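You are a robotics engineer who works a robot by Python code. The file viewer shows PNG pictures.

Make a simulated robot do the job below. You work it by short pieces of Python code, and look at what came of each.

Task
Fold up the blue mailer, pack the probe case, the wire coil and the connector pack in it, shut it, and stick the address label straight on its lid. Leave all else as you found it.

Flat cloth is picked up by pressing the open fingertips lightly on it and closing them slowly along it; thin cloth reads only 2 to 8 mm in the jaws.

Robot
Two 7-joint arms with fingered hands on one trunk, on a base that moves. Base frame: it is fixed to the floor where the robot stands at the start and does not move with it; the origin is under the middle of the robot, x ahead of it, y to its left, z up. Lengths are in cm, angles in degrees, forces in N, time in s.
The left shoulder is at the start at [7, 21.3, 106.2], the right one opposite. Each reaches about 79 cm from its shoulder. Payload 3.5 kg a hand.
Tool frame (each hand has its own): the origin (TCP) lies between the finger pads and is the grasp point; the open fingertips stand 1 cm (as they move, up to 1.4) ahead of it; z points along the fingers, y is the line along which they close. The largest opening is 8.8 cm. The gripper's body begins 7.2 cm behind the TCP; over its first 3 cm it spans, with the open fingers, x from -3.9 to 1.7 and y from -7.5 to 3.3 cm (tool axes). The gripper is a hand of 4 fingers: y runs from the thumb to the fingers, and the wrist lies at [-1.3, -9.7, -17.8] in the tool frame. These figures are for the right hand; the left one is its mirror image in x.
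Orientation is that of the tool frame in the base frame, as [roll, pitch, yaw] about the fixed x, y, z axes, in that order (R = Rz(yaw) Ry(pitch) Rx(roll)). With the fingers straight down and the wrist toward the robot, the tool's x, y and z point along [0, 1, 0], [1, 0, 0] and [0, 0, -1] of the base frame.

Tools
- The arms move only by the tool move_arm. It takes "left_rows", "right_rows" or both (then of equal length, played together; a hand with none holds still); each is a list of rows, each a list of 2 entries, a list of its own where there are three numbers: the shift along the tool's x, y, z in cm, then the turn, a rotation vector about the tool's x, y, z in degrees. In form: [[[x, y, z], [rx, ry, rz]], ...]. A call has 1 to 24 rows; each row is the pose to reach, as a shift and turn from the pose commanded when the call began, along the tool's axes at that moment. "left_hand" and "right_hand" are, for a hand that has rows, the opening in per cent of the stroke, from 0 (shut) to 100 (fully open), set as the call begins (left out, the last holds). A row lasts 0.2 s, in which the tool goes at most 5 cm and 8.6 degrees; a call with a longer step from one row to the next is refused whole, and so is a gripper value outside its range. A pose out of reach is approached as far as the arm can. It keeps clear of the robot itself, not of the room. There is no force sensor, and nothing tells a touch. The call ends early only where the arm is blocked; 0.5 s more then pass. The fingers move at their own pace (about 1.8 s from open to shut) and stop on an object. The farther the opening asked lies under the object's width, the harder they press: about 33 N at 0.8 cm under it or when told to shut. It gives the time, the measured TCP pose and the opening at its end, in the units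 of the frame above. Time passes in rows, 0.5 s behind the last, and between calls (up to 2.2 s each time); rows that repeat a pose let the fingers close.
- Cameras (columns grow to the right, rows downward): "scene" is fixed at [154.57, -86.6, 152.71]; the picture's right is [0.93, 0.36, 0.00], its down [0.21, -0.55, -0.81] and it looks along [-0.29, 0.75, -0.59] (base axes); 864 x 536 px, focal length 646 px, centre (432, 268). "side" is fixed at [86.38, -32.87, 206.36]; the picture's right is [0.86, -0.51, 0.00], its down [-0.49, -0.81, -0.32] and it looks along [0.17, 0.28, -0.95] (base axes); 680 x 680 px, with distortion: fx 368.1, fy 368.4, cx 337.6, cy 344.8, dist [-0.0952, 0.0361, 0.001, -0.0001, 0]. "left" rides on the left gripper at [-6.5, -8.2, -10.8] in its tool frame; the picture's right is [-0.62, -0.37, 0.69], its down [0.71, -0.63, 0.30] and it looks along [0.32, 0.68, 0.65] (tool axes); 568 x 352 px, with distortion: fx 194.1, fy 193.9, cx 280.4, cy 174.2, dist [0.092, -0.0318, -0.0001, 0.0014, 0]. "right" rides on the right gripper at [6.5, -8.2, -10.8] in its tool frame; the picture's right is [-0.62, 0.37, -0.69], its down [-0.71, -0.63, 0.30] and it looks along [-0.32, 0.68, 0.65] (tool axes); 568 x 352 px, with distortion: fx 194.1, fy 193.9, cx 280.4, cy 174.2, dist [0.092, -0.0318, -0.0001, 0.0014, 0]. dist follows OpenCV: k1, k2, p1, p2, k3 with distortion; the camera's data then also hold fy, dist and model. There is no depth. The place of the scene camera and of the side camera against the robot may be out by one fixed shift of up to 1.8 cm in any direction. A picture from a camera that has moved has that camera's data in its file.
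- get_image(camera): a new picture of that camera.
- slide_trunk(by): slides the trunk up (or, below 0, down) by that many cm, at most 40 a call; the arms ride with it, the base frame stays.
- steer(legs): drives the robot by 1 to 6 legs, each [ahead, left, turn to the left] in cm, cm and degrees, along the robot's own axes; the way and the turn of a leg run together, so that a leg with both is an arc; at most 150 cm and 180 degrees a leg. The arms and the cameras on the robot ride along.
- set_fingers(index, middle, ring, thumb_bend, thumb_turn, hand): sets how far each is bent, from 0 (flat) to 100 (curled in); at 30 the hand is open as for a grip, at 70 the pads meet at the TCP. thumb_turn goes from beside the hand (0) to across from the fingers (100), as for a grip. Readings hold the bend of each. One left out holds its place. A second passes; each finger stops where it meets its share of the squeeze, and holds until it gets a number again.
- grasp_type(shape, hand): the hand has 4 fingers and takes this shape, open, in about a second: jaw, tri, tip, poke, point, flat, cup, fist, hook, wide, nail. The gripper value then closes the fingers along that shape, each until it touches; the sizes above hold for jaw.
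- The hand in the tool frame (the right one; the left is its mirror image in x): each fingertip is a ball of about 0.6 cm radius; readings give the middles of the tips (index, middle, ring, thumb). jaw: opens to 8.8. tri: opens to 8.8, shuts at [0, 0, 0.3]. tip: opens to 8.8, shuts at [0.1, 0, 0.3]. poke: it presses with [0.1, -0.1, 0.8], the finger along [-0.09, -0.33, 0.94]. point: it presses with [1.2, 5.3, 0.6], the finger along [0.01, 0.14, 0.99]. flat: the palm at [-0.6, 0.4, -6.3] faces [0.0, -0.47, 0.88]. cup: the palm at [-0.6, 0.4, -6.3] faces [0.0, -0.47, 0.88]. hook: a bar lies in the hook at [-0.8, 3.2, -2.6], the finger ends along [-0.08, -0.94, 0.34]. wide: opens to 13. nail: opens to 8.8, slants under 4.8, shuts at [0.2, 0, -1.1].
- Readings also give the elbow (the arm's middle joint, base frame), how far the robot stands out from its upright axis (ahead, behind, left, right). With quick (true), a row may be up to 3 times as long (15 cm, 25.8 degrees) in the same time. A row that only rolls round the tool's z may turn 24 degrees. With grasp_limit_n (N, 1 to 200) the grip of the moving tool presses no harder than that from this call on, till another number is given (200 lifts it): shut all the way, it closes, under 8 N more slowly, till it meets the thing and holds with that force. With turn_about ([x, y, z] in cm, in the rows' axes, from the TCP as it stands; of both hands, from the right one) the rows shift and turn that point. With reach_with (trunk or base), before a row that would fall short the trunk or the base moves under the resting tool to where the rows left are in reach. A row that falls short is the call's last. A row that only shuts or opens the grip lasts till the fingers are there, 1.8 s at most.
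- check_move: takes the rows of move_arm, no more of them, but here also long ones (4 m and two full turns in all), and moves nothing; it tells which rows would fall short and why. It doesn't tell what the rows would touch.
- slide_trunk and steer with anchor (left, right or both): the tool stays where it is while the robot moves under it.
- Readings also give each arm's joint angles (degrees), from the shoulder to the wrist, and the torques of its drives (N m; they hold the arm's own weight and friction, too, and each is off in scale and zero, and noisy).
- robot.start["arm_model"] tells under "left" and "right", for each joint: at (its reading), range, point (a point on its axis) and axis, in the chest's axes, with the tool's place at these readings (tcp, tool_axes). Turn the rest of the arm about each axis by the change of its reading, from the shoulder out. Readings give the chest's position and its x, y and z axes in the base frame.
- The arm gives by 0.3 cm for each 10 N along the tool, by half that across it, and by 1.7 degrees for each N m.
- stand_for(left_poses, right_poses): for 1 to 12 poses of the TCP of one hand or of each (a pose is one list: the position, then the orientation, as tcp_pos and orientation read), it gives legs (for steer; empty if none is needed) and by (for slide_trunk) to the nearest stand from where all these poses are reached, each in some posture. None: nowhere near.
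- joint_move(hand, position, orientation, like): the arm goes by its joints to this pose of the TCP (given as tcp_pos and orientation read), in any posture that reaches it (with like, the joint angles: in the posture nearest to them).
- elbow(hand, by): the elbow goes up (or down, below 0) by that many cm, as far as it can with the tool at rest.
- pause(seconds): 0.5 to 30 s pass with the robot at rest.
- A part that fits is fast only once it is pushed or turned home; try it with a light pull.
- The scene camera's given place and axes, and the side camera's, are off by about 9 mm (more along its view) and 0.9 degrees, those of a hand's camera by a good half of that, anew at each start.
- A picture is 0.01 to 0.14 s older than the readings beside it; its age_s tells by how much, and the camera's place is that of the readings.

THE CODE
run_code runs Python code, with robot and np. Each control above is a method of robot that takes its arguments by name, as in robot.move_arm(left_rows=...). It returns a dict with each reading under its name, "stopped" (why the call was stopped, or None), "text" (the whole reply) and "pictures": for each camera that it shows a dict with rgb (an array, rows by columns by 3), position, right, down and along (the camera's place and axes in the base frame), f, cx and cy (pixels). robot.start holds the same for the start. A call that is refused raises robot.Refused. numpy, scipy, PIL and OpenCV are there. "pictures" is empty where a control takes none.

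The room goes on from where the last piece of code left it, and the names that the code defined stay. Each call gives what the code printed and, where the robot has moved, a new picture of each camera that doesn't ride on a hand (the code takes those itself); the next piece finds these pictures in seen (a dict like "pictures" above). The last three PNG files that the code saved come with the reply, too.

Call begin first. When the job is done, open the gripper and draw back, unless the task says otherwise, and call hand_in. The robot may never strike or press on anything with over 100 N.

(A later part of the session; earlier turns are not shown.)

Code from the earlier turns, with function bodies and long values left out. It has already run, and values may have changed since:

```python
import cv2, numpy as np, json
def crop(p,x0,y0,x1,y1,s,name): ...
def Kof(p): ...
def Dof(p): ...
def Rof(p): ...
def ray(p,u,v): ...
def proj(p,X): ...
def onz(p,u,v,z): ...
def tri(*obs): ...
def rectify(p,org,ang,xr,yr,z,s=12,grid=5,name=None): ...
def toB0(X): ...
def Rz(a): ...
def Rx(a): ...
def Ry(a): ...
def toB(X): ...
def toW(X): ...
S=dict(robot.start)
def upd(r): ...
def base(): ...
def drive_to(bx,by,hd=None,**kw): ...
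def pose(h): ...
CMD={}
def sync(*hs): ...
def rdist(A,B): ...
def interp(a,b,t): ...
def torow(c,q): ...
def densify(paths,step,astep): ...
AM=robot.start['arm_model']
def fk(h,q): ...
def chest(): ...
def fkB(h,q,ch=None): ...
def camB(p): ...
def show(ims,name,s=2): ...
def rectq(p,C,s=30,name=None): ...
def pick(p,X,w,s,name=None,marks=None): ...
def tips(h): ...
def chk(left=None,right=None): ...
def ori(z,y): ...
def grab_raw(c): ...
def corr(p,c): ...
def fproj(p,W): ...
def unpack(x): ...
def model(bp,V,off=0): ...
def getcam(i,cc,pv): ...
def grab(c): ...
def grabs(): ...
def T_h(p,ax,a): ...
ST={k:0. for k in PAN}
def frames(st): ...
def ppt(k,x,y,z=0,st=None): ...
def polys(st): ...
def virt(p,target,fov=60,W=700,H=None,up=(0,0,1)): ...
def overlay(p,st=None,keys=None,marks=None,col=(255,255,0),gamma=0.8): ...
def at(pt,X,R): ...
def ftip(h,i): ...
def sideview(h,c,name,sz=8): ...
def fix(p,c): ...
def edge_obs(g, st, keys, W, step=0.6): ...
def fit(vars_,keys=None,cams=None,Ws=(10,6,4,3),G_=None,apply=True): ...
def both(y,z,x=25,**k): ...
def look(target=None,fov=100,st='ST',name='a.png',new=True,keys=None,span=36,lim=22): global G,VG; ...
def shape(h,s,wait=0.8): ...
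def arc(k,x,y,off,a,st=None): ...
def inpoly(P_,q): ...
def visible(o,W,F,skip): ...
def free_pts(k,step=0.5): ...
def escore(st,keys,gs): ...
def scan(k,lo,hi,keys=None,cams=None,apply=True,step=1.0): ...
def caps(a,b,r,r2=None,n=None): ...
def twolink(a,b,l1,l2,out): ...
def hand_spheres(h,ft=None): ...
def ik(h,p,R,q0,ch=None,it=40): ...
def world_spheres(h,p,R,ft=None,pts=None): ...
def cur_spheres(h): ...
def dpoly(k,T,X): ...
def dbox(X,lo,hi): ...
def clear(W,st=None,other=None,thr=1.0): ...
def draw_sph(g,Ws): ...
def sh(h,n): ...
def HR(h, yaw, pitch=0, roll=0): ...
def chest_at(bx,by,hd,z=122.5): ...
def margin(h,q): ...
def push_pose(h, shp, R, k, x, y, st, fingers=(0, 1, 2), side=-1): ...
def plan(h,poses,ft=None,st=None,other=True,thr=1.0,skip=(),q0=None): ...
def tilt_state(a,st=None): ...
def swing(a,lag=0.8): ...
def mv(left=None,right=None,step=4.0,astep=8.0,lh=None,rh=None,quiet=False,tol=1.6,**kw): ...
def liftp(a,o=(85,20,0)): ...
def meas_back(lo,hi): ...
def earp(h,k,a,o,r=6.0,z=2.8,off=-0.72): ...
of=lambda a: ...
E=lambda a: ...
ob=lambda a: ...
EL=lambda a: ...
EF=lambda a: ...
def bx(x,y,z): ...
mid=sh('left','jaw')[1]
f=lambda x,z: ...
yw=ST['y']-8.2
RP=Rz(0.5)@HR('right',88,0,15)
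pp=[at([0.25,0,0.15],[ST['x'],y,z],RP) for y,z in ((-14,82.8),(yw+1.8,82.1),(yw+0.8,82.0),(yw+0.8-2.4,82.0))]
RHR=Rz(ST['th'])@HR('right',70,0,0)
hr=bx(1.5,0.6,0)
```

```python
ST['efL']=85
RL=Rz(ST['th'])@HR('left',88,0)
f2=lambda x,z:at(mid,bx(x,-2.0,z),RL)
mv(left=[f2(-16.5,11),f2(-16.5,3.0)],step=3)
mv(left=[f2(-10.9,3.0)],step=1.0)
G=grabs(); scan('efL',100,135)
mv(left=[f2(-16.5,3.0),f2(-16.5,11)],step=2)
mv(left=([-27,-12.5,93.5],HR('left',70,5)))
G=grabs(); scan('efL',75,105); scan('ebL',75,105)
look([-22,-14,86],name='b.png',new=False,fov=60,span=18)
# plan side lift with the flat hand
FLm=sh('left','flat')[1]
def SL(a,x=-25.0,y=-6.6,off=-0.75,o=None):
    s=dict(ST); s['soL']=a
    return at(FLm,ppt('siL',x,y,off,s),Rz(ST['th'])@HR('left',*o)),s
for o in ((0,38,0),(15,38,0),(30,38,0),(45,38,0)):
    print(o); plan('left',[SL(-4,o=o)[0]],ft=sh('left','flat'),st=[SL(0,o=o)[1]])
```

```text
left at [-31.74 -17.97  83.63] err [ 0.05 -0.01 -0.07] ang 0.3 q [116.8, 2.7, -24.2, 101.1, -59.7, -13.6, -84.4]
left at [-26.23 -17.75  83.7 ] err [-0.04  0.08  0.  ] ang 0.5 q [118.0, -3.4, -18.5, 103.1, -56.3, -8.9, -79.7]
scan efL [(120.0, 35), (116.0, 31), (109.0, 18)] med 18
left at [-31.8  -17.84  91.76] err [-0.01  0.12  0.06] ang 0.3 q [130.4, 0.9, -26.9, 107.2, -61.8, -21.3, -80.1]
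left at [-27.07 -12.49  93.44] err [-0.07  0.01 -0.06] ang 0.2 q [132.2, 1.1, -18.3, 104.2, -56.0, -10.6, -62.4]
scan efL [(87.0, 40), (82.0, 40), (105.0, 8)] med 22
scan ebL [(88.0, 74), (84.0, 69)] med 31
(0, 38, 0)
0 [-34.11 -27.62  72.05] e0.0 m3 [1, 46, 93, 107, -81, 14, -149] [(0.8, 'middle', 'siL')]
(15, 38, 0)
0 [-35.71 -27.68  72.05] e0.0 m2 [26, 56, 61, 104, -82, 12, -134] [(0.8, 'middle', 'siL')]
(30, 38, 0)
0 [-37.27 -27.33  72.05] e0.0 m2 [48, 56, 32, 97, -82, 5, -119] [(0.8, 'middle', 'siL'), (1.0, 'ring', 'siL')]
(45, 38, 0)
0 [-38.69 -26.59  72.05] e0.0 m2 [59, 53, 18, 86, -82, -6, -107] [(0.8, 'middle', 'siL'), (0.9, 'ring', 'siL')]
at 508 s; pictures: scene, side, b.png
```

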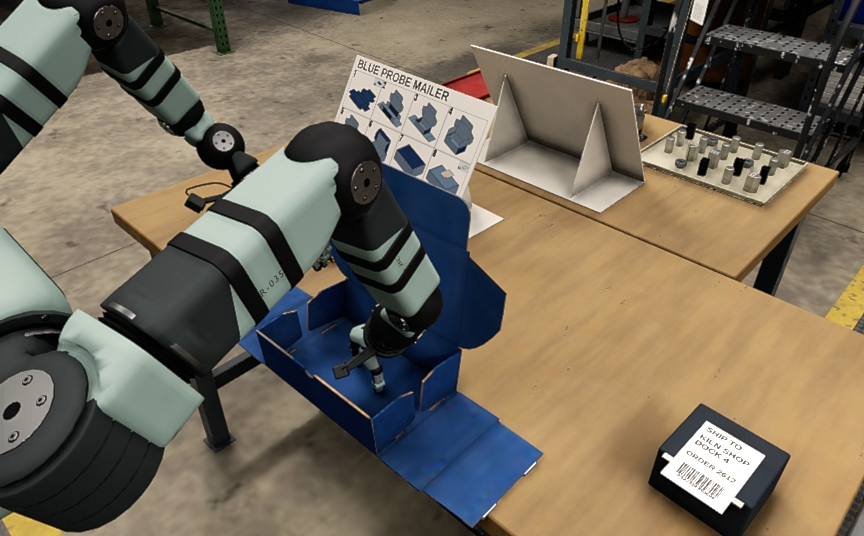

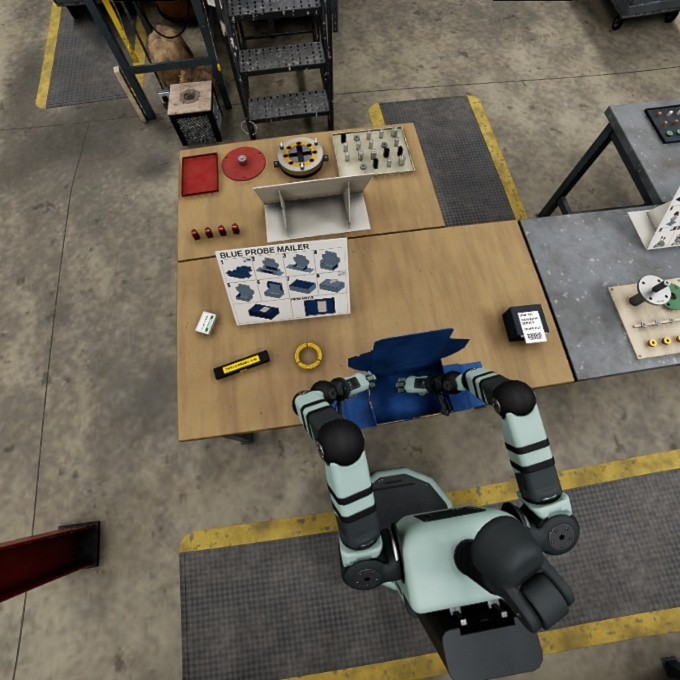

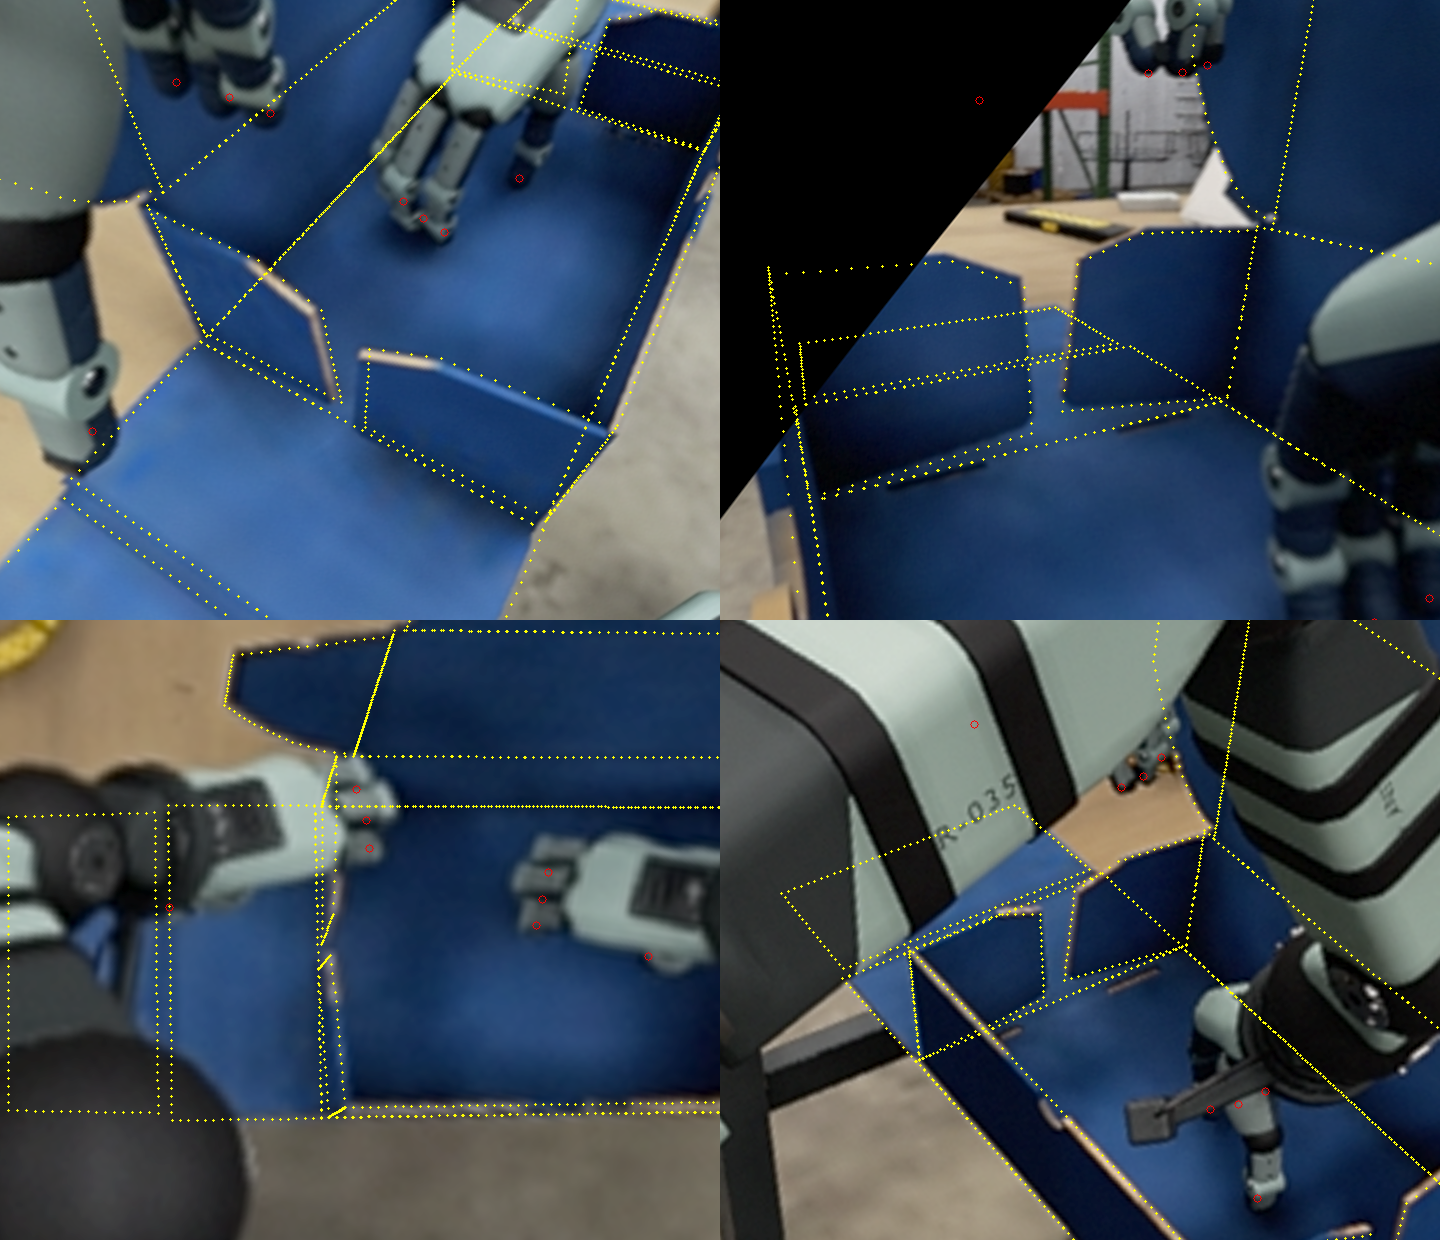

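```python
ST['efL']=87; ST['ebL']=88.5
def plan2(h,poses,ft=None,st=None,q0=None,start=None,ch=None,other=True,thr=1.0,skip=(),verbose=True,skipk=()):
    q=np.array(q0 if q0 is not None else S[h+'_joint angles'],float); o=cur_spheres('left' if h=='right' else 'right') if other is True else other
    prev=start or CMD[h]; res=[]
    for i,(p,R) in enumerate(poses):
        p=np.array(p,float); k=max(1,int(np.ceil(max(np.linalg.norm(p-prev[0])/3,rdist(R,prev[1])/10))))
        s=st[i] if isinstance(st,list) else st; f_=ft[i] if isinstance(ft,list) else ft
        best={}; mm=99; em=0; el=[]
        for j in range(k):
            pj,Rj=interp(prev,(p,R),(j+1)/k); q,e,pts=ik(h,pj,Rj,q,ch=ch); mm=min(mm,margin(h,q)); em=max(em,e); el.append(q[3])
            if thr is not None and (j==k-1 or not isinstance(st,list) or i==0 or st[i] is st[i-1]):
                for d,a,b in clear(world_spheres(h,pj,Rj,f_,pts),s,o,thr):
                    if a not in skip and b not in skipk and d<best.get((a,b),9): best[(a,b)]=d
        prev=(p,R); res.append((em,mm,min(el),max(el)))
        if verbose: print(i,p.round(1),'e%.1f m%d'%(em,mm),q.round().astype(int).tolist(),sorted([(d,a,b) for (a,b),d in best.items()])[:5])
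    r=np.array(res); return dict(e=round(r[:,0].max(),1),m=int(r[:,1].min()),el=(int(r[:,2].min()),int(r[:,3].max()))),q
def liftpath(o0,o1):
    P=[];Ss=[]
    p0,R_=SL(-6,o=o0)[0]
    P=[(p0+[-3,-6,16],R_),(p0+[-2,-5,0],R_),(p0,R_)]; Ss=[ST]*3
    for a in (0,10,20,30,45,60,75,90):
        t=np.clip((a-10)/50,0,1); o=tuple(np.array(o0)*(1-t)+np.array(o1)*t)
        p,s=SL(a,y=-6.4+5*np.clip((a-12)/45,0,1),o=o); P.append(p); Ss.append(s)
    return P,Ss
for o0 in ((20,25,0),(35,25,0),(50,25,0),(35,15,0),(50,35,0),(35,25,15),(35,25,-15)):
    P,Ss=liftpath(o0,(75,30,0))
    print(o0,plan2('left',P,thr=None,verbose=False)[0])
```

```text
(20, 25, 0) {'e': np.float64(3.4), 'm': 2, 'el': (98, 142)}
(35, 25, 0) {'e': np.float64(6.6), 'm': 2, 'el': (105, 142)}
(50, 25, 0) {'e': np.float64(0.0), 'm': 4, 'el': (95, 131)}
(35, 15, 0) {'e': np.float64(1.9), 'm': 2, 'el': (92, 142)}
(50, 35, 0) {'e': np.float64(0.0), 'm': 2, 'el': (87, 127)}
(35, 25, 15) {'e': np.float64(0.0), 'm': 4, 'el': (96, 134)}
(35, 25, -15) {'e': np.float64(6.3), 'm': 2, 'el': (106, 141)}
at 508 s; pictures: none, as the robot has not moved
```

```python
print(AM['left']['range'])
for o0,o1 in (((50,25,0),(75,30,0)),((50,25,15),(75,25,15)),((60,25,10),(80,25,10)),((50,20,20),(75,20,15))):
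    P,Ss=liftpath(o0,o1)
    print(o0,o1); plan2('left',P,ft=sh('left','flat'),st=Ss,thr=0.8)
    chk(left=P)
```

```text
[[-66.0, 170.0], [-23.0, 147.0], [-147.0, 147.0], [2.0, 144.0], [-84.0, 84.0], [-115.0, 115.0], [-172.0, 172.0]]
(50, 25, 0) (75, 30, 0)
0 [-43.1 -33.2  89.2] e0.0 m4 [128, 48, -55, 130, -79, -19, -117] []
1 [-42.1 -32.2  73.2] e0.0 m8 [80, 68, 5, 103, -59, -15, -119] []
2 [-40.1 -27.2  73.2] e0.0 m26 [82, 62, 10, 101, -56, -10, -114] [(0.4, 'ring', 'siL'), (0.7, 'middle', 'siL')]
3 [-40.2 -27.   74.4] e0.0 m30 [87, 64, 7, 104, -54, -11, -114] [(-0.7, 'ring', 'siL'), (-0.5, 'middle', 'siL'), (0.6, 'index', 'siL')]
4 [-40.2 -27.   76.5] e0.0 m33 [96, 66, 1, 108, -50, -11, -116] [(-0.2, 'middle', 'siL'), (-0.1, 'ring', 'siL'), (0.5, 'index', 'siL')]
5 [-40.2 -25.6  78.4] e0.0 m36 [104, 65, -2, 107, -48, -17, -114] [(0.1, 'middle', 'siL'), (0.3, 'index', 'siL'), (0.7, 'ring', 'siL')]
6 [-39.8 -23.9  80.2] e0.0 m37 [108, 63, -3, 105, -46, -22, -111] [(0.0, 'middle', 'siL'), (0.4, 'index', 'siL')]
7 [-38.5 -21.3  82.6] e0.0 m38 [110, 59, 0, 101, -45, -29, -106] [(0.1, 'middle', 'siL'), (0.5, 'index', 'siL')]
8 [-36.5 -19.1  84.4] e0.0 m38 [109, 54, 6, 95, -45, -36, -102] [(0.1, 'middle', 'siL'), (0.7, 'index', 'siL')]
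9 [-33.7 -19.   85.8] e0.0 m39 [112, 52, 5, 101, -43, -31, -102] [(0.1, 'middle', 'siL'), (0.6, 'index', 'siL')]
10 [-30.7 -18.9  86.4] e0.0 m38 [113, 49, 6, 105, -42, -26, -103] [(0.0, 'middle', 'siL'), (0.5, 'index', 'siL')]
every row is in reach
left fingertips at the last pose, as now bent (base frame): [[101.0, -21.5, 88.5], [101.4, -20.1, 88.6], [101.4, -18.7, 89.0], [92.5, -20.0, 83.8]]
(50, 25, 15) (75, 25, 15)
0 [-42.9 -33.5  89.4] e0.0 m5 [126, 46, -51, 120, -79, -29, -97] []
1 [-41.9 -32.5  73.4] e0.0 m8 [81, 60, 0, 93, -65, -25, -99] []
2 [-39.9 -27.5  73.4] e0.0 m20 [82, 55, 5, 90, -62, -22, -93] [(0.6, 'middle', 'siL'), (0.8, 'ring', 'siL')]
3 [-40.1 -27.3  74.7] e0.0 m23 [86, 56, 2, 93, -61, -22, -94] [(-0.5, 'middle', 'siL'), (-0.4, 'ring', 'siL'), (0.3, 'index', 'siL')]
4 [-40.  -27.3  76.7] e0.0 m24 [94, 57, -3, 97, -59, -23, -95] [(-0.2, 'middle', 'siL'), (0.3, 'index', 'siL'), (0.4, 'ring', 'siL')]
5 [-40.1 -26.   78.8] e0.0 m26 [100, 55, -6, 96, -58, -28, -92] [(-0.0, 'index', 'siL'), (0.1, 'middle', 'siL')]
6 [-39.9 -24.4  80.7] e0.0 m27 [104, 53, -6, 94, -57, -32, -89] [(0.0, 'middle', 'siL'), (0.1, 'index', 'siL')]
7 [-38.8 -21.9  83.3] e0.0 m27 [107, 49, -4, 90, -56, -39, -84] [(0.0, 'middle', 'siL'), (0.3, 'index', 'siL')]
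8 [-37.  -19.6  85.3] e0.0 m28 [107, 45, 1, 85, -56, -46, -79] [(0.1, 'middle', 'siL'), (0.6, 'index', 'siL')]
9 [-34.2 -19.5  86.7] e0.0 m29 [111, 42, -1, 91, -54, -42, -80] [(0.1, 'middle', 'siL'), (0.7, 'index', 'siL')]
10 [-31.2 -19.5  87.3] e0.0 m30 [113, 38, 0, 95, -52, -37, -80] [(0.0, 'middle', 'siL'), (0.8, 'index', 'siL')]
every row is in reach
left fingertips at the last pose, as now bent (base frame): [[100.5, -21.9, 89.2], [101.0, -20.5, 88.9], [101.2, -19.1, 88.9], [91.7, -20.4, 85.1]]
(60, 25, 10) (80, 25, 10)
0 [-43.9 -32.5  89.3] e0.0 m4 [125, 44, -48, 115, -79, -32, -98] []
1 [-42.9 -31.5  73.3] e0.0 m7 [82, 56, -3, 87, -68, -28, -99] []
2 [-40.9 -26.5  73.3] e0.0 m17 [83, 52, 2, 84, -65, -26, -93] [(0.4, 'middle', 'siL'), (0.6, 'ring', 'siL')]
3 [-41.  -26.3  74.6] e0.0 m19 [87, 52, 0, 86, -64, -26, -94] [(-0.7, 'middle', 'siL'), (-0.5, 'ring', 'siL'), (0.4, 'index', 'siL'), (0.7, 'ring', 'table')]
4 [-41.  -26.3  76.7] e0.0 m20 [94, 52, -5, 91, -63, -26, -95] [(-0.3, 'middle', 'siL'), (0.2, 'ring', 'siL'), (0.4, 'index', 'siL')]
5 [-40.9 -25.   78.7] e0.0 m21 [99, 51, -7, 91, -62, -31, -92] [(0.1, 'middle', 'siL'), (0.2, 'index', 'siL')]
6 [-40.5 -23.4  80.6] e0.0 m22 [102, 49, -8, 89, -62, -34, -89] [(0.0, 'middle', 'siL'), (0.3, 'index', 'siL')]
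7 [-39.2 -21.   83.2] e0.0 m22 [106, 45, -6, 86, -61, -40, -85] [(0.1, 'middle', 'siL'), (0.5, 'index', 'siL')]
8 [-37.2 -18.9  85.2] e0.0 m22 [106, 42, -2, 82, -61, -45, -80] [(0.1, 'middle', 'siL'), (0.8, 'index', 'siL')]
9 [-34.4 -18.8  86.6] e0.0 m23 [111, 38, -4, 88, -59, -41, -81] [(0.1, 'middle', 'siL')]
10 [-31.4 -18.7  87.2] e0.0 m25 [112, 35, -3, 93, -58, -36, -82] [(0.0, 'middle', 'siL')]
every row is in reach
left fingertips at the last pose, as now bent (base frame): [[100.5, -21.4, 89.0], [101.0, -20.1, 88.9], [101.4, -18.7, 89.0], [91.8, -19.2, 85.0]]
(50, 20, 20) (75, 20, 15)
0 [-43.2 -33.9  90.2] e0.0 m8 [129, 42, -52, 120, -76, -32, -91] []
1 [-42.2 -32.9  74.2] e0.0 m10 [88, 56, -8, 94, -63, -26, -93] []
2 [-40.2 -27.9  74.2] e0.0 m22 [89, 52, -2, 91, -60, -23, -86] [(0.3, 'middle', 'siL'), (0.6, 'ring', 'siL')]
3 [-40.3 -27.7  75.5] e0.0 m24 [93, 52, -5, 93, -60, -24, -87] [(-0.7, 'middle', 'siL'), (-0.5, 'ring', 'siL'), (0.1, 'index', 'siL')]
4 [-40.3 -27.7  77.5] e0.0 m25 [100, 52, -10, 98, -59, -24, -87] [(-0.4, 'middle', 'siL'), (0.1, 'index', 'siL'), (0.3, 'ring', 'siL')]
5 [-40.4 -26.3  79.5] e0.0 m26 [105, 50, -12, 97, -58, -28, -86] [(-0.2, 'index', 'siL'), (0.1, 'middle', 'siL')]
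6 [-40.2 -24.7  81.4] e0.0 m26 [109, 47, -13, 96, -57, -32, -84] [(-0.1, 'index', 'siL'), (0.0, 'middle', 'siL')]
7 [-39.1 -22.1  84. ] e0.0 m26 [112, 43, -11, 92, -57, -37, -80] [(0.1, 'middle', 'siL'), (0.2, 'index', 'siL')]
8 [-37.4 -19.7  86. ] e0.0 m27 [113, 40, -7, 88, -57, -42, -77] [(0.1, 'middle', 'siL'), (0.6, 'index', 'siL')]
9 [-34.6 -19.7  87.4] e0.0 m27 [116, 36, -8, 93, -55, -38, -78] [(0.1, 'middle', 'siL'), (0.7, 'index', 'siL')]
10 [-31.5 -19.6  88. ] e0.0 m29 [118, 32, -7, 98, -54, -34, -78] [(0.0, 'middle', 'siL'), (0.7, 'index', 'siL')]
every row is in reach
left fingertips at the last pose, as now bent (base frame): [[100.2, -21.8, 89.4], [100.7, -20.5, 89.2], [101.0, -19.1, 89.2], [91.1, -20.3, 86.2]]
at 515 s; pictures: scene, side
```

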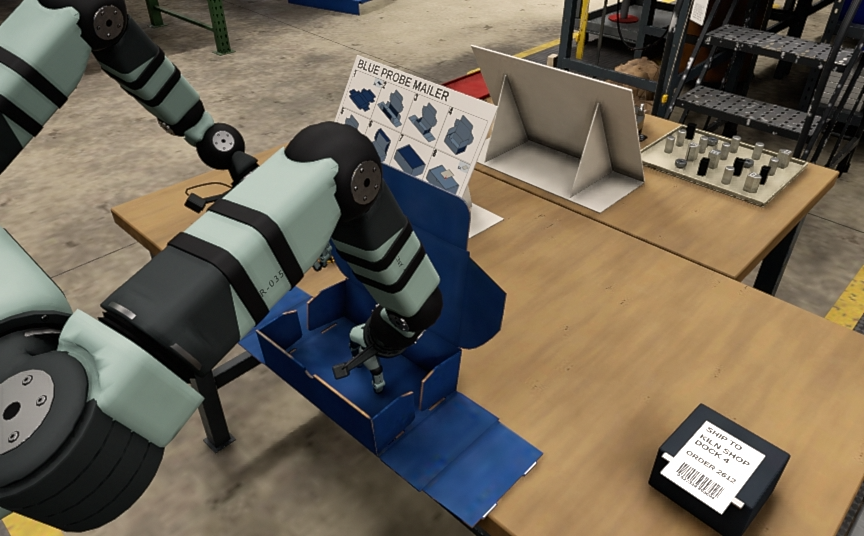

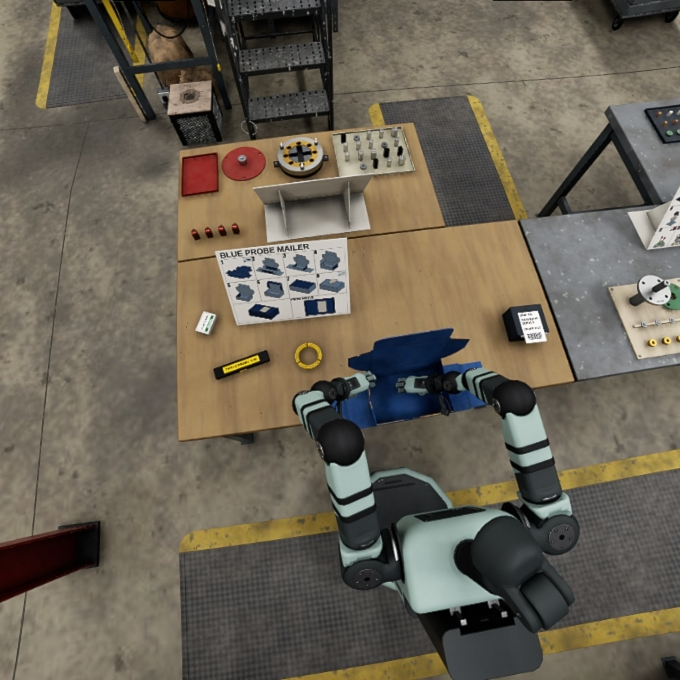

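```python
mv(left=([-36,-20,94],HR('left',60,15,5)))
shape('left','flat')
print(S['left_fingertips'])
P,Ss=liftpath((50,30,5),(78,25,10))
P[0]=(P[0][0]+[0,1,-3],P[0][1])
plan2('left',P,st=Ss,thr=0.8)
mv(left=P[:3],step=3)
print(tips('left'))
look([-32,-20,81],name='a.png')
```

```text
left at [-35.98 -19.95  94.01] err [0.02 0.05 0.01] ang 0.4 q [134.7, 18.9, -34.1, 117.6, -67.8, -14.4, -78.4]
[[-0.93, 7.77, -1.62], [0.93, 8.96, -1.58], [2.79, 8.22, -1.99], [-3.41, 4.69, -3.98]]
0 [-42.7 -32.   85.6] e0.0 m4 [115, 54, -40, 118, -80, -20, -110] []
1 [-41.7 -32.   72.6] e0.0 m7 [71, 61, 8, 93, -71, -18, -109] []
2 [-39.7 -27.   72.6] e0.0 m15 [74, 57, 11, 92, -67, -15, -104] [(0.8, 'ring', 'siL')]
3 [-39.8 -26.8  73.9] e0.0 m18 [79, 58, 8, 94, -65, -15, -105] [(-0.4, 'ring', 'siL'), (-0.3, 'middle', 'siL'), (0.7, 'index', 'siL')]
4 [-39.8 -26.8  75.9] e0.0 m20 [86, 60, 3, 100, -63, -16, -107] [(-0.0, 'middle', 'siL'), (0.3, 'ring', 'siL'), (0.7, 'index', 'siL')]
5 [-39.9 -25.5  78.1] e0.0 m25 [96, 59, -2, 100, -59, -22, -103] [(0.1, 'middle', 'siL'), (0.4, 'index', 'siL')]
6 [-39.8 -23.9  80.2] e0.0 m28 [103, 56, -4, 98, -56, -28, -99] [(0.1, 'middle', 'siL'), (0.4, 'index', 'siL')]
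7 [-38.8 -21.4  83. ] e0.0 m29 [108, 50, -3, 93, -54, -36, -92] [(0.1, 'middle', 'siL'), (0.6, 'index', 'siL')]
8 [-37.1 -19.1  85.2] e0.0 m31 [109, 45, 1, 87, -52, -45, -86] [(0.0, 'middle', 'siL')]
9 [-34.3 -19.1  86.6] e0.0 m32 [113, 42, 0, 93, -51, -40, -86] [(0.0, 'middle', 'siL')]
10 [-31.3 -19.   87.2] e0.0 m34 [114, 39, 1, 97, -49, -36, -86] [(0.0, 'middle', 'siL')]
left at [-39.77 -26.99  72.62] err [-0.11 -0.02 -0.01] ang 0.4 q [73.1, 57.6, 12.1, 91.1, -66.6, -15.2, -104.7]
[[-34.79 -23.77  78.23]
 [-35.24 -21.57  78.43]
 [-37.07 -20.66  78.28]
 [-36.25 -27.96  78.76]]
at 524 s; pictures: scene, side, a.png
```

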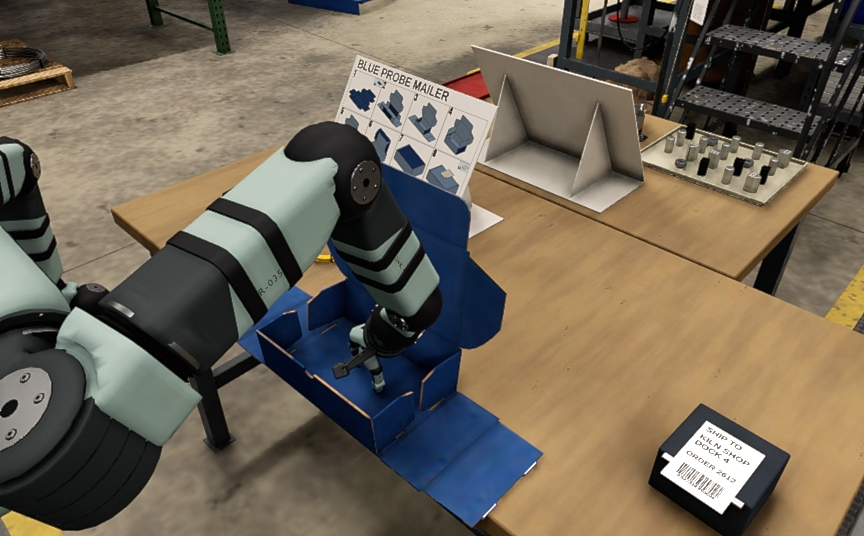

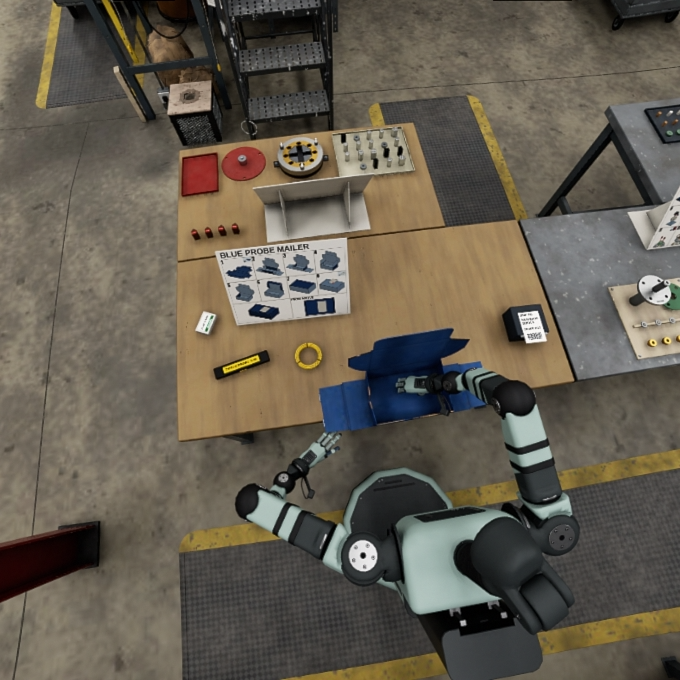

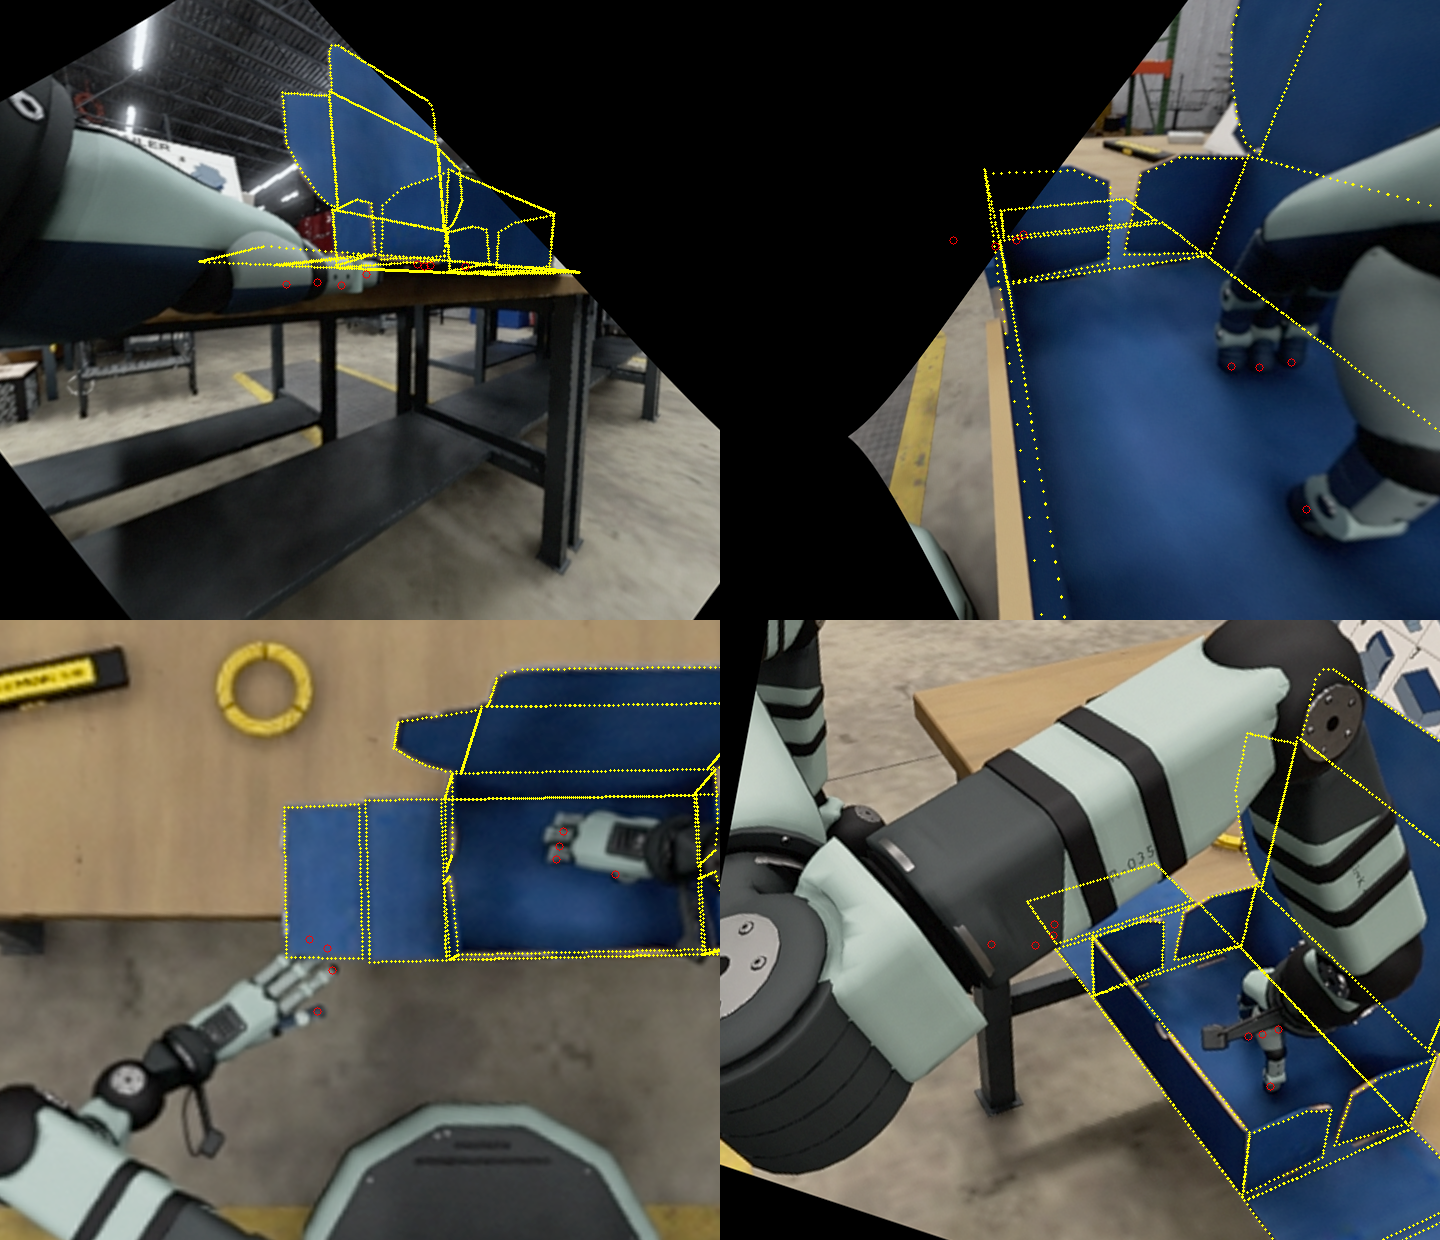

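```python
mv(left=P[3:9],step=1.2,astep=4)
ST['soL']=60
G=grabs(); fit(['x','y','th','soL','sbL'])
look([-24,-14,86],name='a.png',new=False,span=26)
```

```text
left at [-37.13 -19.09  85.24] err [-0.    0.04  0.02] ang 0.2 q [110.3, 46.0, 0.9, 88.3, -51.1, -44.8, -86.9]
fit {'x': -10.4, 'y': -14.27, 'th': 1.19, 'soL': 58.77, 'sbL': 9.11} rms 0.54 {'tuck': 72, 'flL': 36, 'front': 21, 'bottom': 22, 'soL': 12, 'siL': 24, 'ebL': 1, 'back': 13, 'siR': 50, 'flR': 56, 'lid': 7, 'ebR': 12, 'soR': 32, 'efR': 3}
at 528 s; pictures: scene, side, a.png
```

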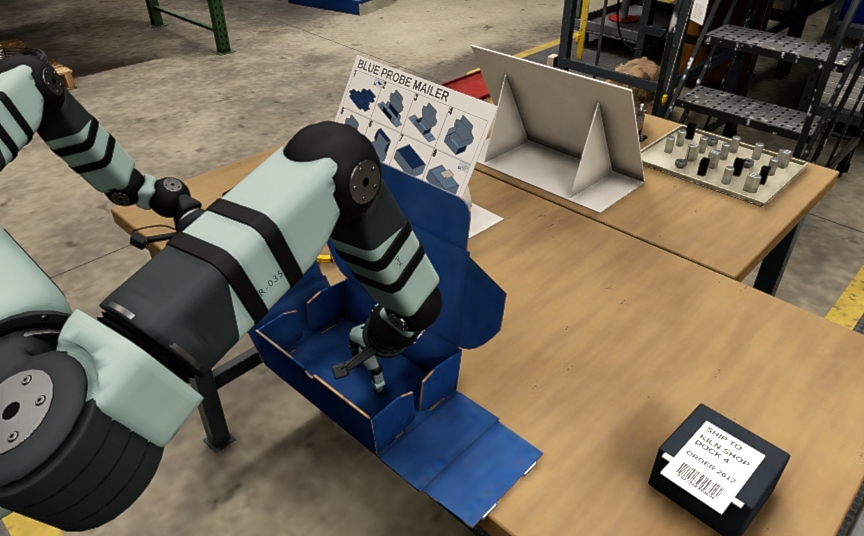

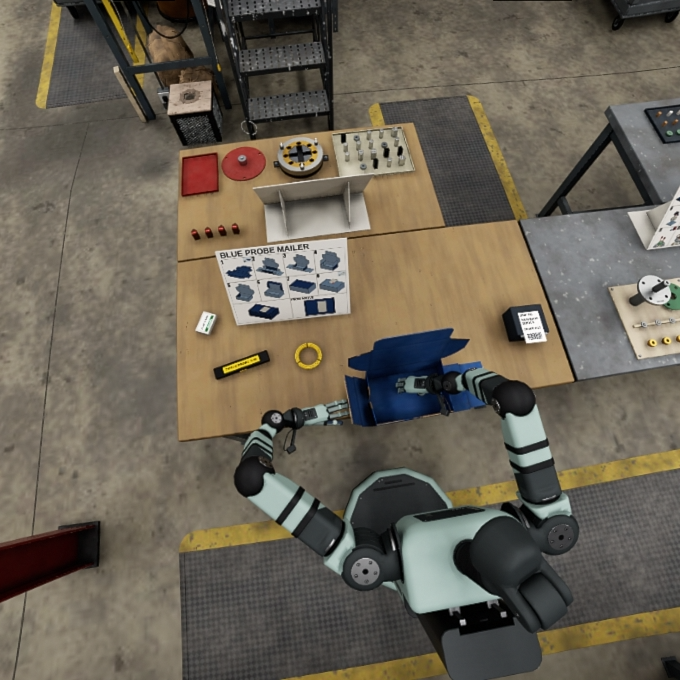

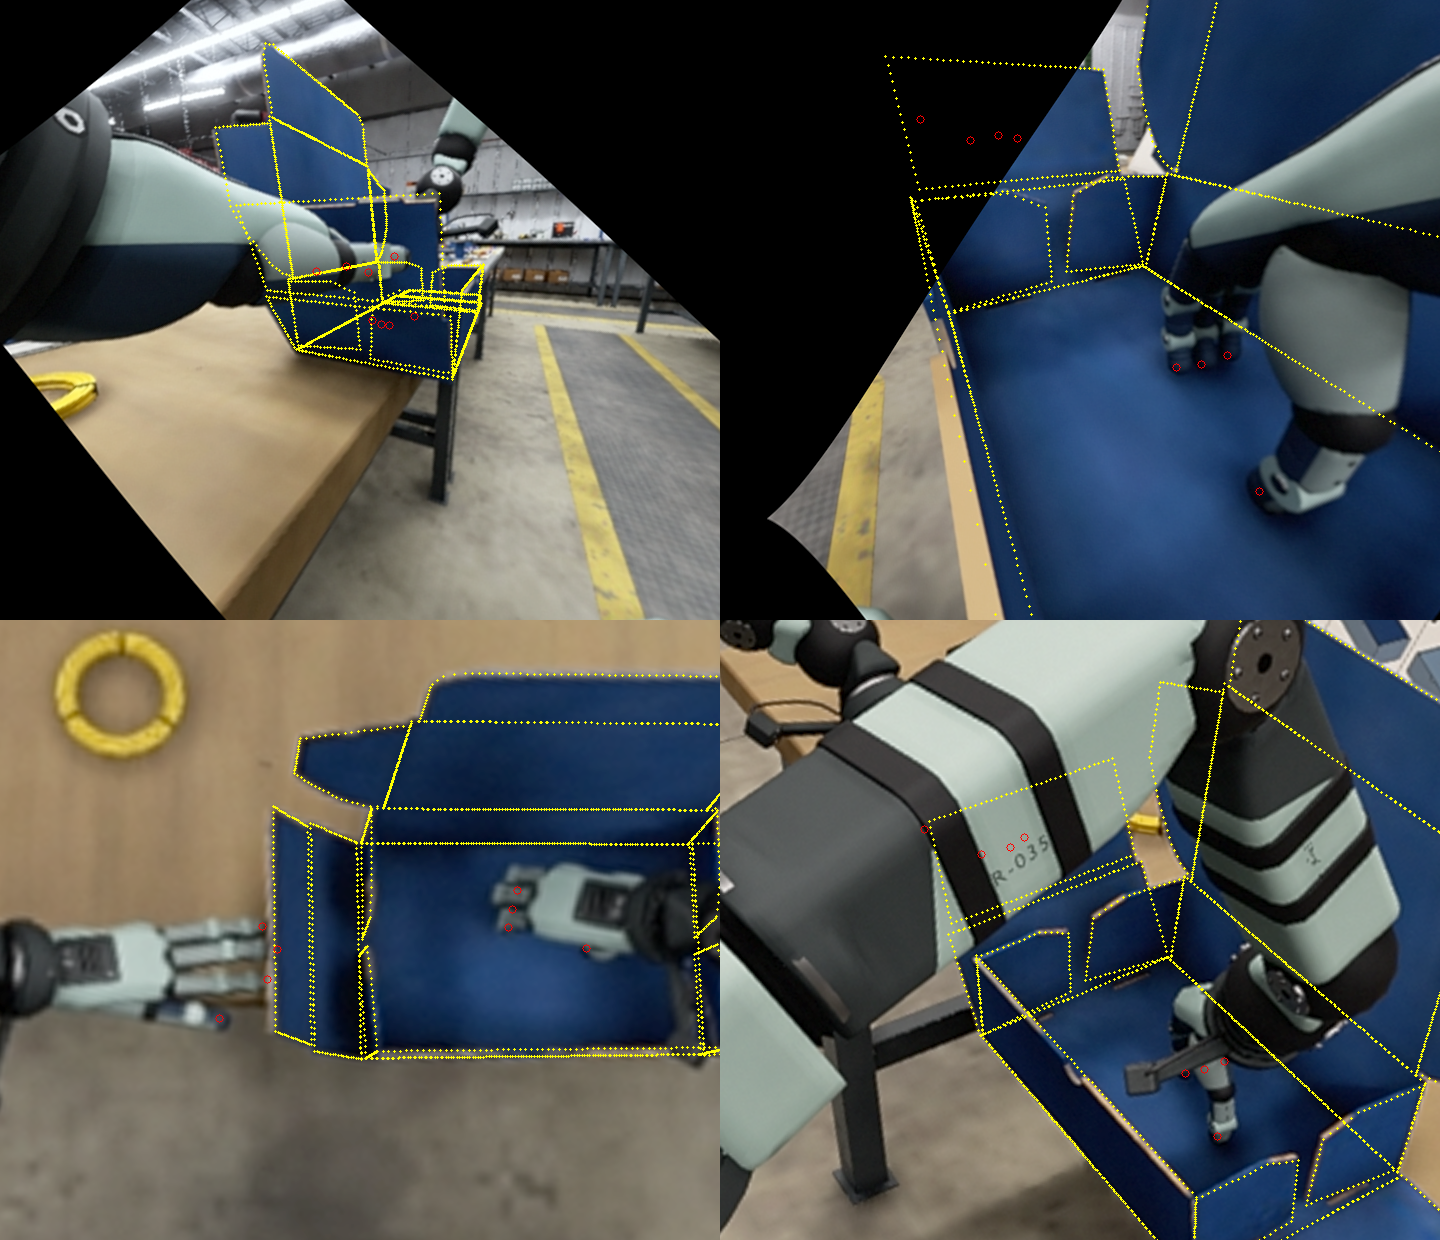

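```python
ST['sbL']=0
def TL(phi,r=4.6,y=-0.5,o=(80,20,8),so=90,tip=None,frac=0.5,off=-0.72):
    s=dict(ST); s['soL']=so; s['sbL']=phi*frac; s['siL']=phi*(1-frac)
    return at(FLm if tip is None else tip,ppt('siL',-21.55-r,y,off,s),Rz(ST['th'])@HR('left',*o)),s
Q=[TL(0,3.6,-1.2,(78,25,10),so=75),TL(0,4.2,-0.8,(80,22,8),so=88)]+[TL(p,4.6,o=(84,22-0.17*p,4)) for p in (15,30,45,60,75,90,105,120)]
plan2('left',[q[0] for q in Q],st=[q[1] for q in Q],thr=0.8)
chk(left=[q[0] for q in Q])
mv(left=[q[0] for q in Q[:5]],step=1.0,astep=4)
ST.update({k:Q[4][1][k] for k in ('soL','sbL','siL')})
G=grabs(); fit(['x','y','th','soL','sbL','siL'])
look([-22,-14,88],name='a.png',new=False,span=20)
```

```text
0 [-34.4 -18.7  86.7] e0.0 m33 [113, 43, 1, 93, -49, -41, -86] [(0.1, 'middle', 'siL')]
1 [-32.1 -18.   88.3] e0.0 m37 [119, 37, 0, 97, -46, -37, -86] [(0.1, 'middle', 'siL')]
2 [-30.7 -17.   89. ] e0.0 m39 [121, 33, -1, 98, -44, -34, -89] [(0.1, 'middle', 'siL')]
3 [-29.6 -17.   89.1] e0.0 m41 [123, 30, -1, 100, -42, -32, -88] [(0.1, 'middle', 'siL'), (0.8, 'index', 'siL')]
4 [-28.6 -17.   88.8] e0.0 m42 [124, 27, 0, 102, -40, -29, -87] [(0.1, 'middle', 'siL'), (0.6, 'index', 'siL'), (0.8, 'ring', 'siL')]
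5 [-27.8 -17.   88.3] e0.0 m41 [124, 25, 0, 103, -38, -27, -86] [(0.1, 'middle', 'siL'), (0.4, 'index', 'siL'), (0.6, 'ring', 'siL')]
6 [-27.2 -17.   87.6] e0.0 m40 [124, 22, 1, 103, -36, -25, -86] [(0.1, 'middle', 'siL'), (0.2, 'index', 'siL'), (0.4, 'ring', 'siL')]
7 [-27.  -17.   86.7] e0.0 m40 [123, 20, 1, 103, -35, -24, -85] [(0.0, 'index', 'siL'), (0.1, 'middle', 'siL'), (0.2, 'ring', 'siL')]
8 [-27.  -17.   85.9] e0.0 m41 [123, 18, 1, 103, -33, -23, -85] [(-0.2, 'index', 'siL'), (-0.0, 'ring', 'siL'), (0.1, 'middle', 'siL')]
9 [-27.3 -17.1  85. ] e0.0 m39 [122, 16, 1, 103, -32, -22, -84] [(-0.4, 'index', 'siL'), (-0.2, 'ring', 'siL'), (0.1, 'middle', 'siL'), (0.2, 'thumb', 'sbL'), (0.2, 'thumb', 'siL')]
every row is in reach
left fingertips at the last pose, as now bent (base frame): [[107.9, -23.0, 87.0], [109.5, -21.4, 87.1], [109.3, -19.5, 87.0], [104.3, -24.3, 89.3]]
left at [-28.74 -17.16  88.69] err [-0.12 -0.14 -0.11] ang 0.5 q [123.8, 28.0, -0.7, 102.9, -40.3, -29.0, -88.4]
fit {'x': -10.51, 'y': -14.31, 'th': 1.36, 'soL': 86.66, 'sbL': 4.08, 'siL': 24.98} rms 0.95 {'back': 26, 'siL': 3, 'front': 13, 'efL': 7, 'bottom': 32, 'tuck': 67, 'ebL': 16, 'flL': 38, 'soL': 34, 'siR': 50, 'flR': 47, 'lid': 6, 'soR': 33, 'ebR': 12}
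at 531 s; pictures: scene, side, a.png
```

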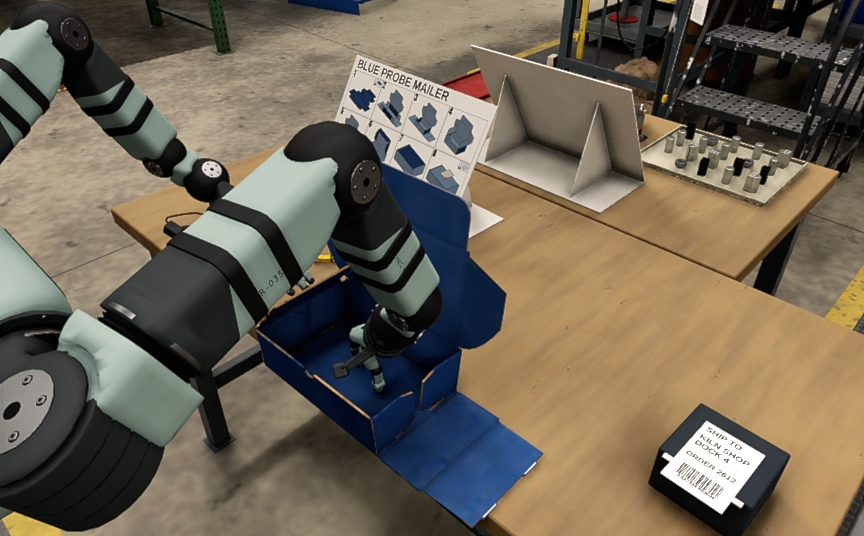

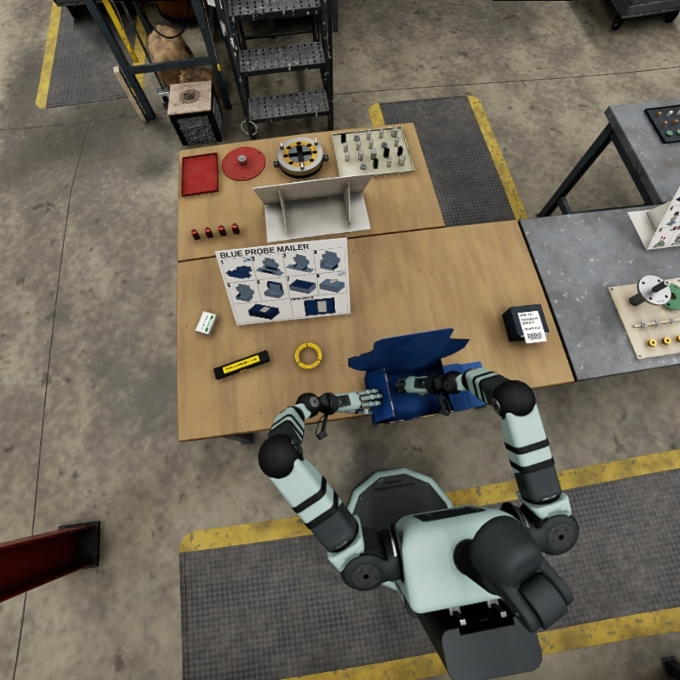

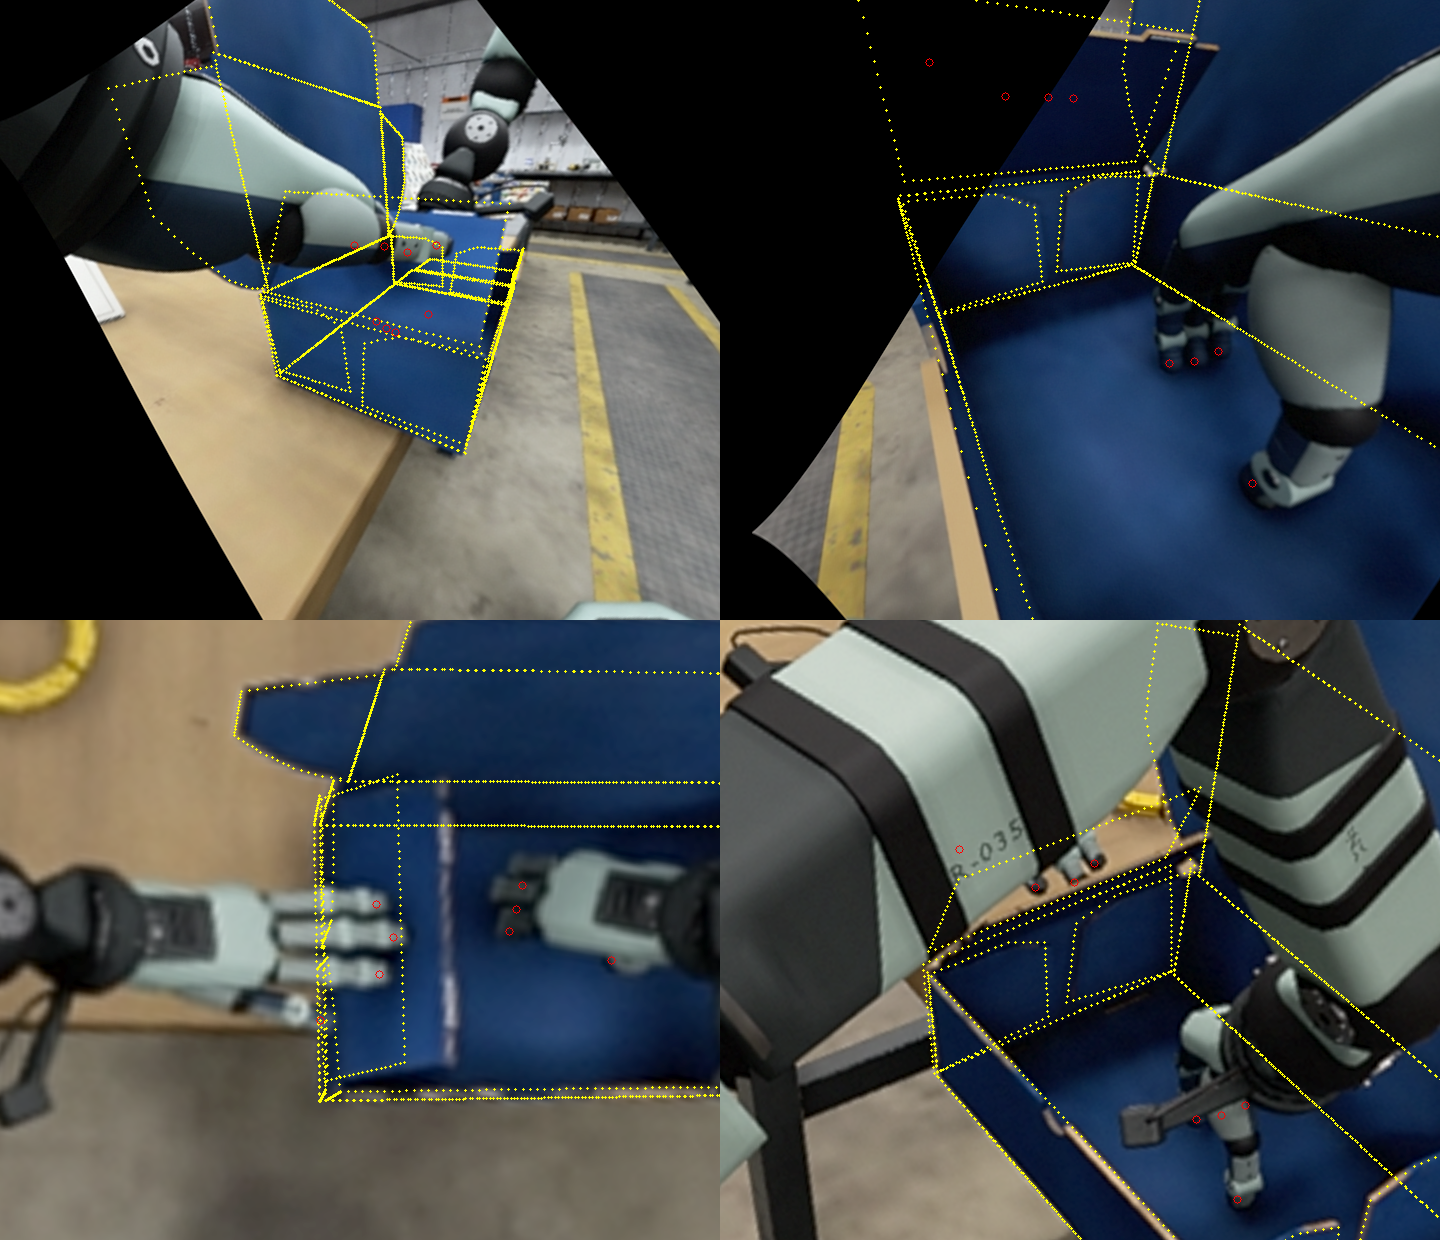

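```python
ST.update(x=-10.42,y=-14.3,th=1.25)
mv(left=[q[0] for q in Q[5:9]],step=0.8,astep=4)
ST.update({k:Q[8][1][k] for k in ('soL','sbL','siL')})
look([-22,-14,88],name='a.png',span=18,fov=80)
```

```text
left at [-26.78 -17.1   86.  ] err [ 0.2  -0.06  0.15] ang 0.6 q [122.9, 18.6, 0.6, 103.8, -33.4, -22.2, -85.5]
at 533 s; pictures: scene, side, a.png
```

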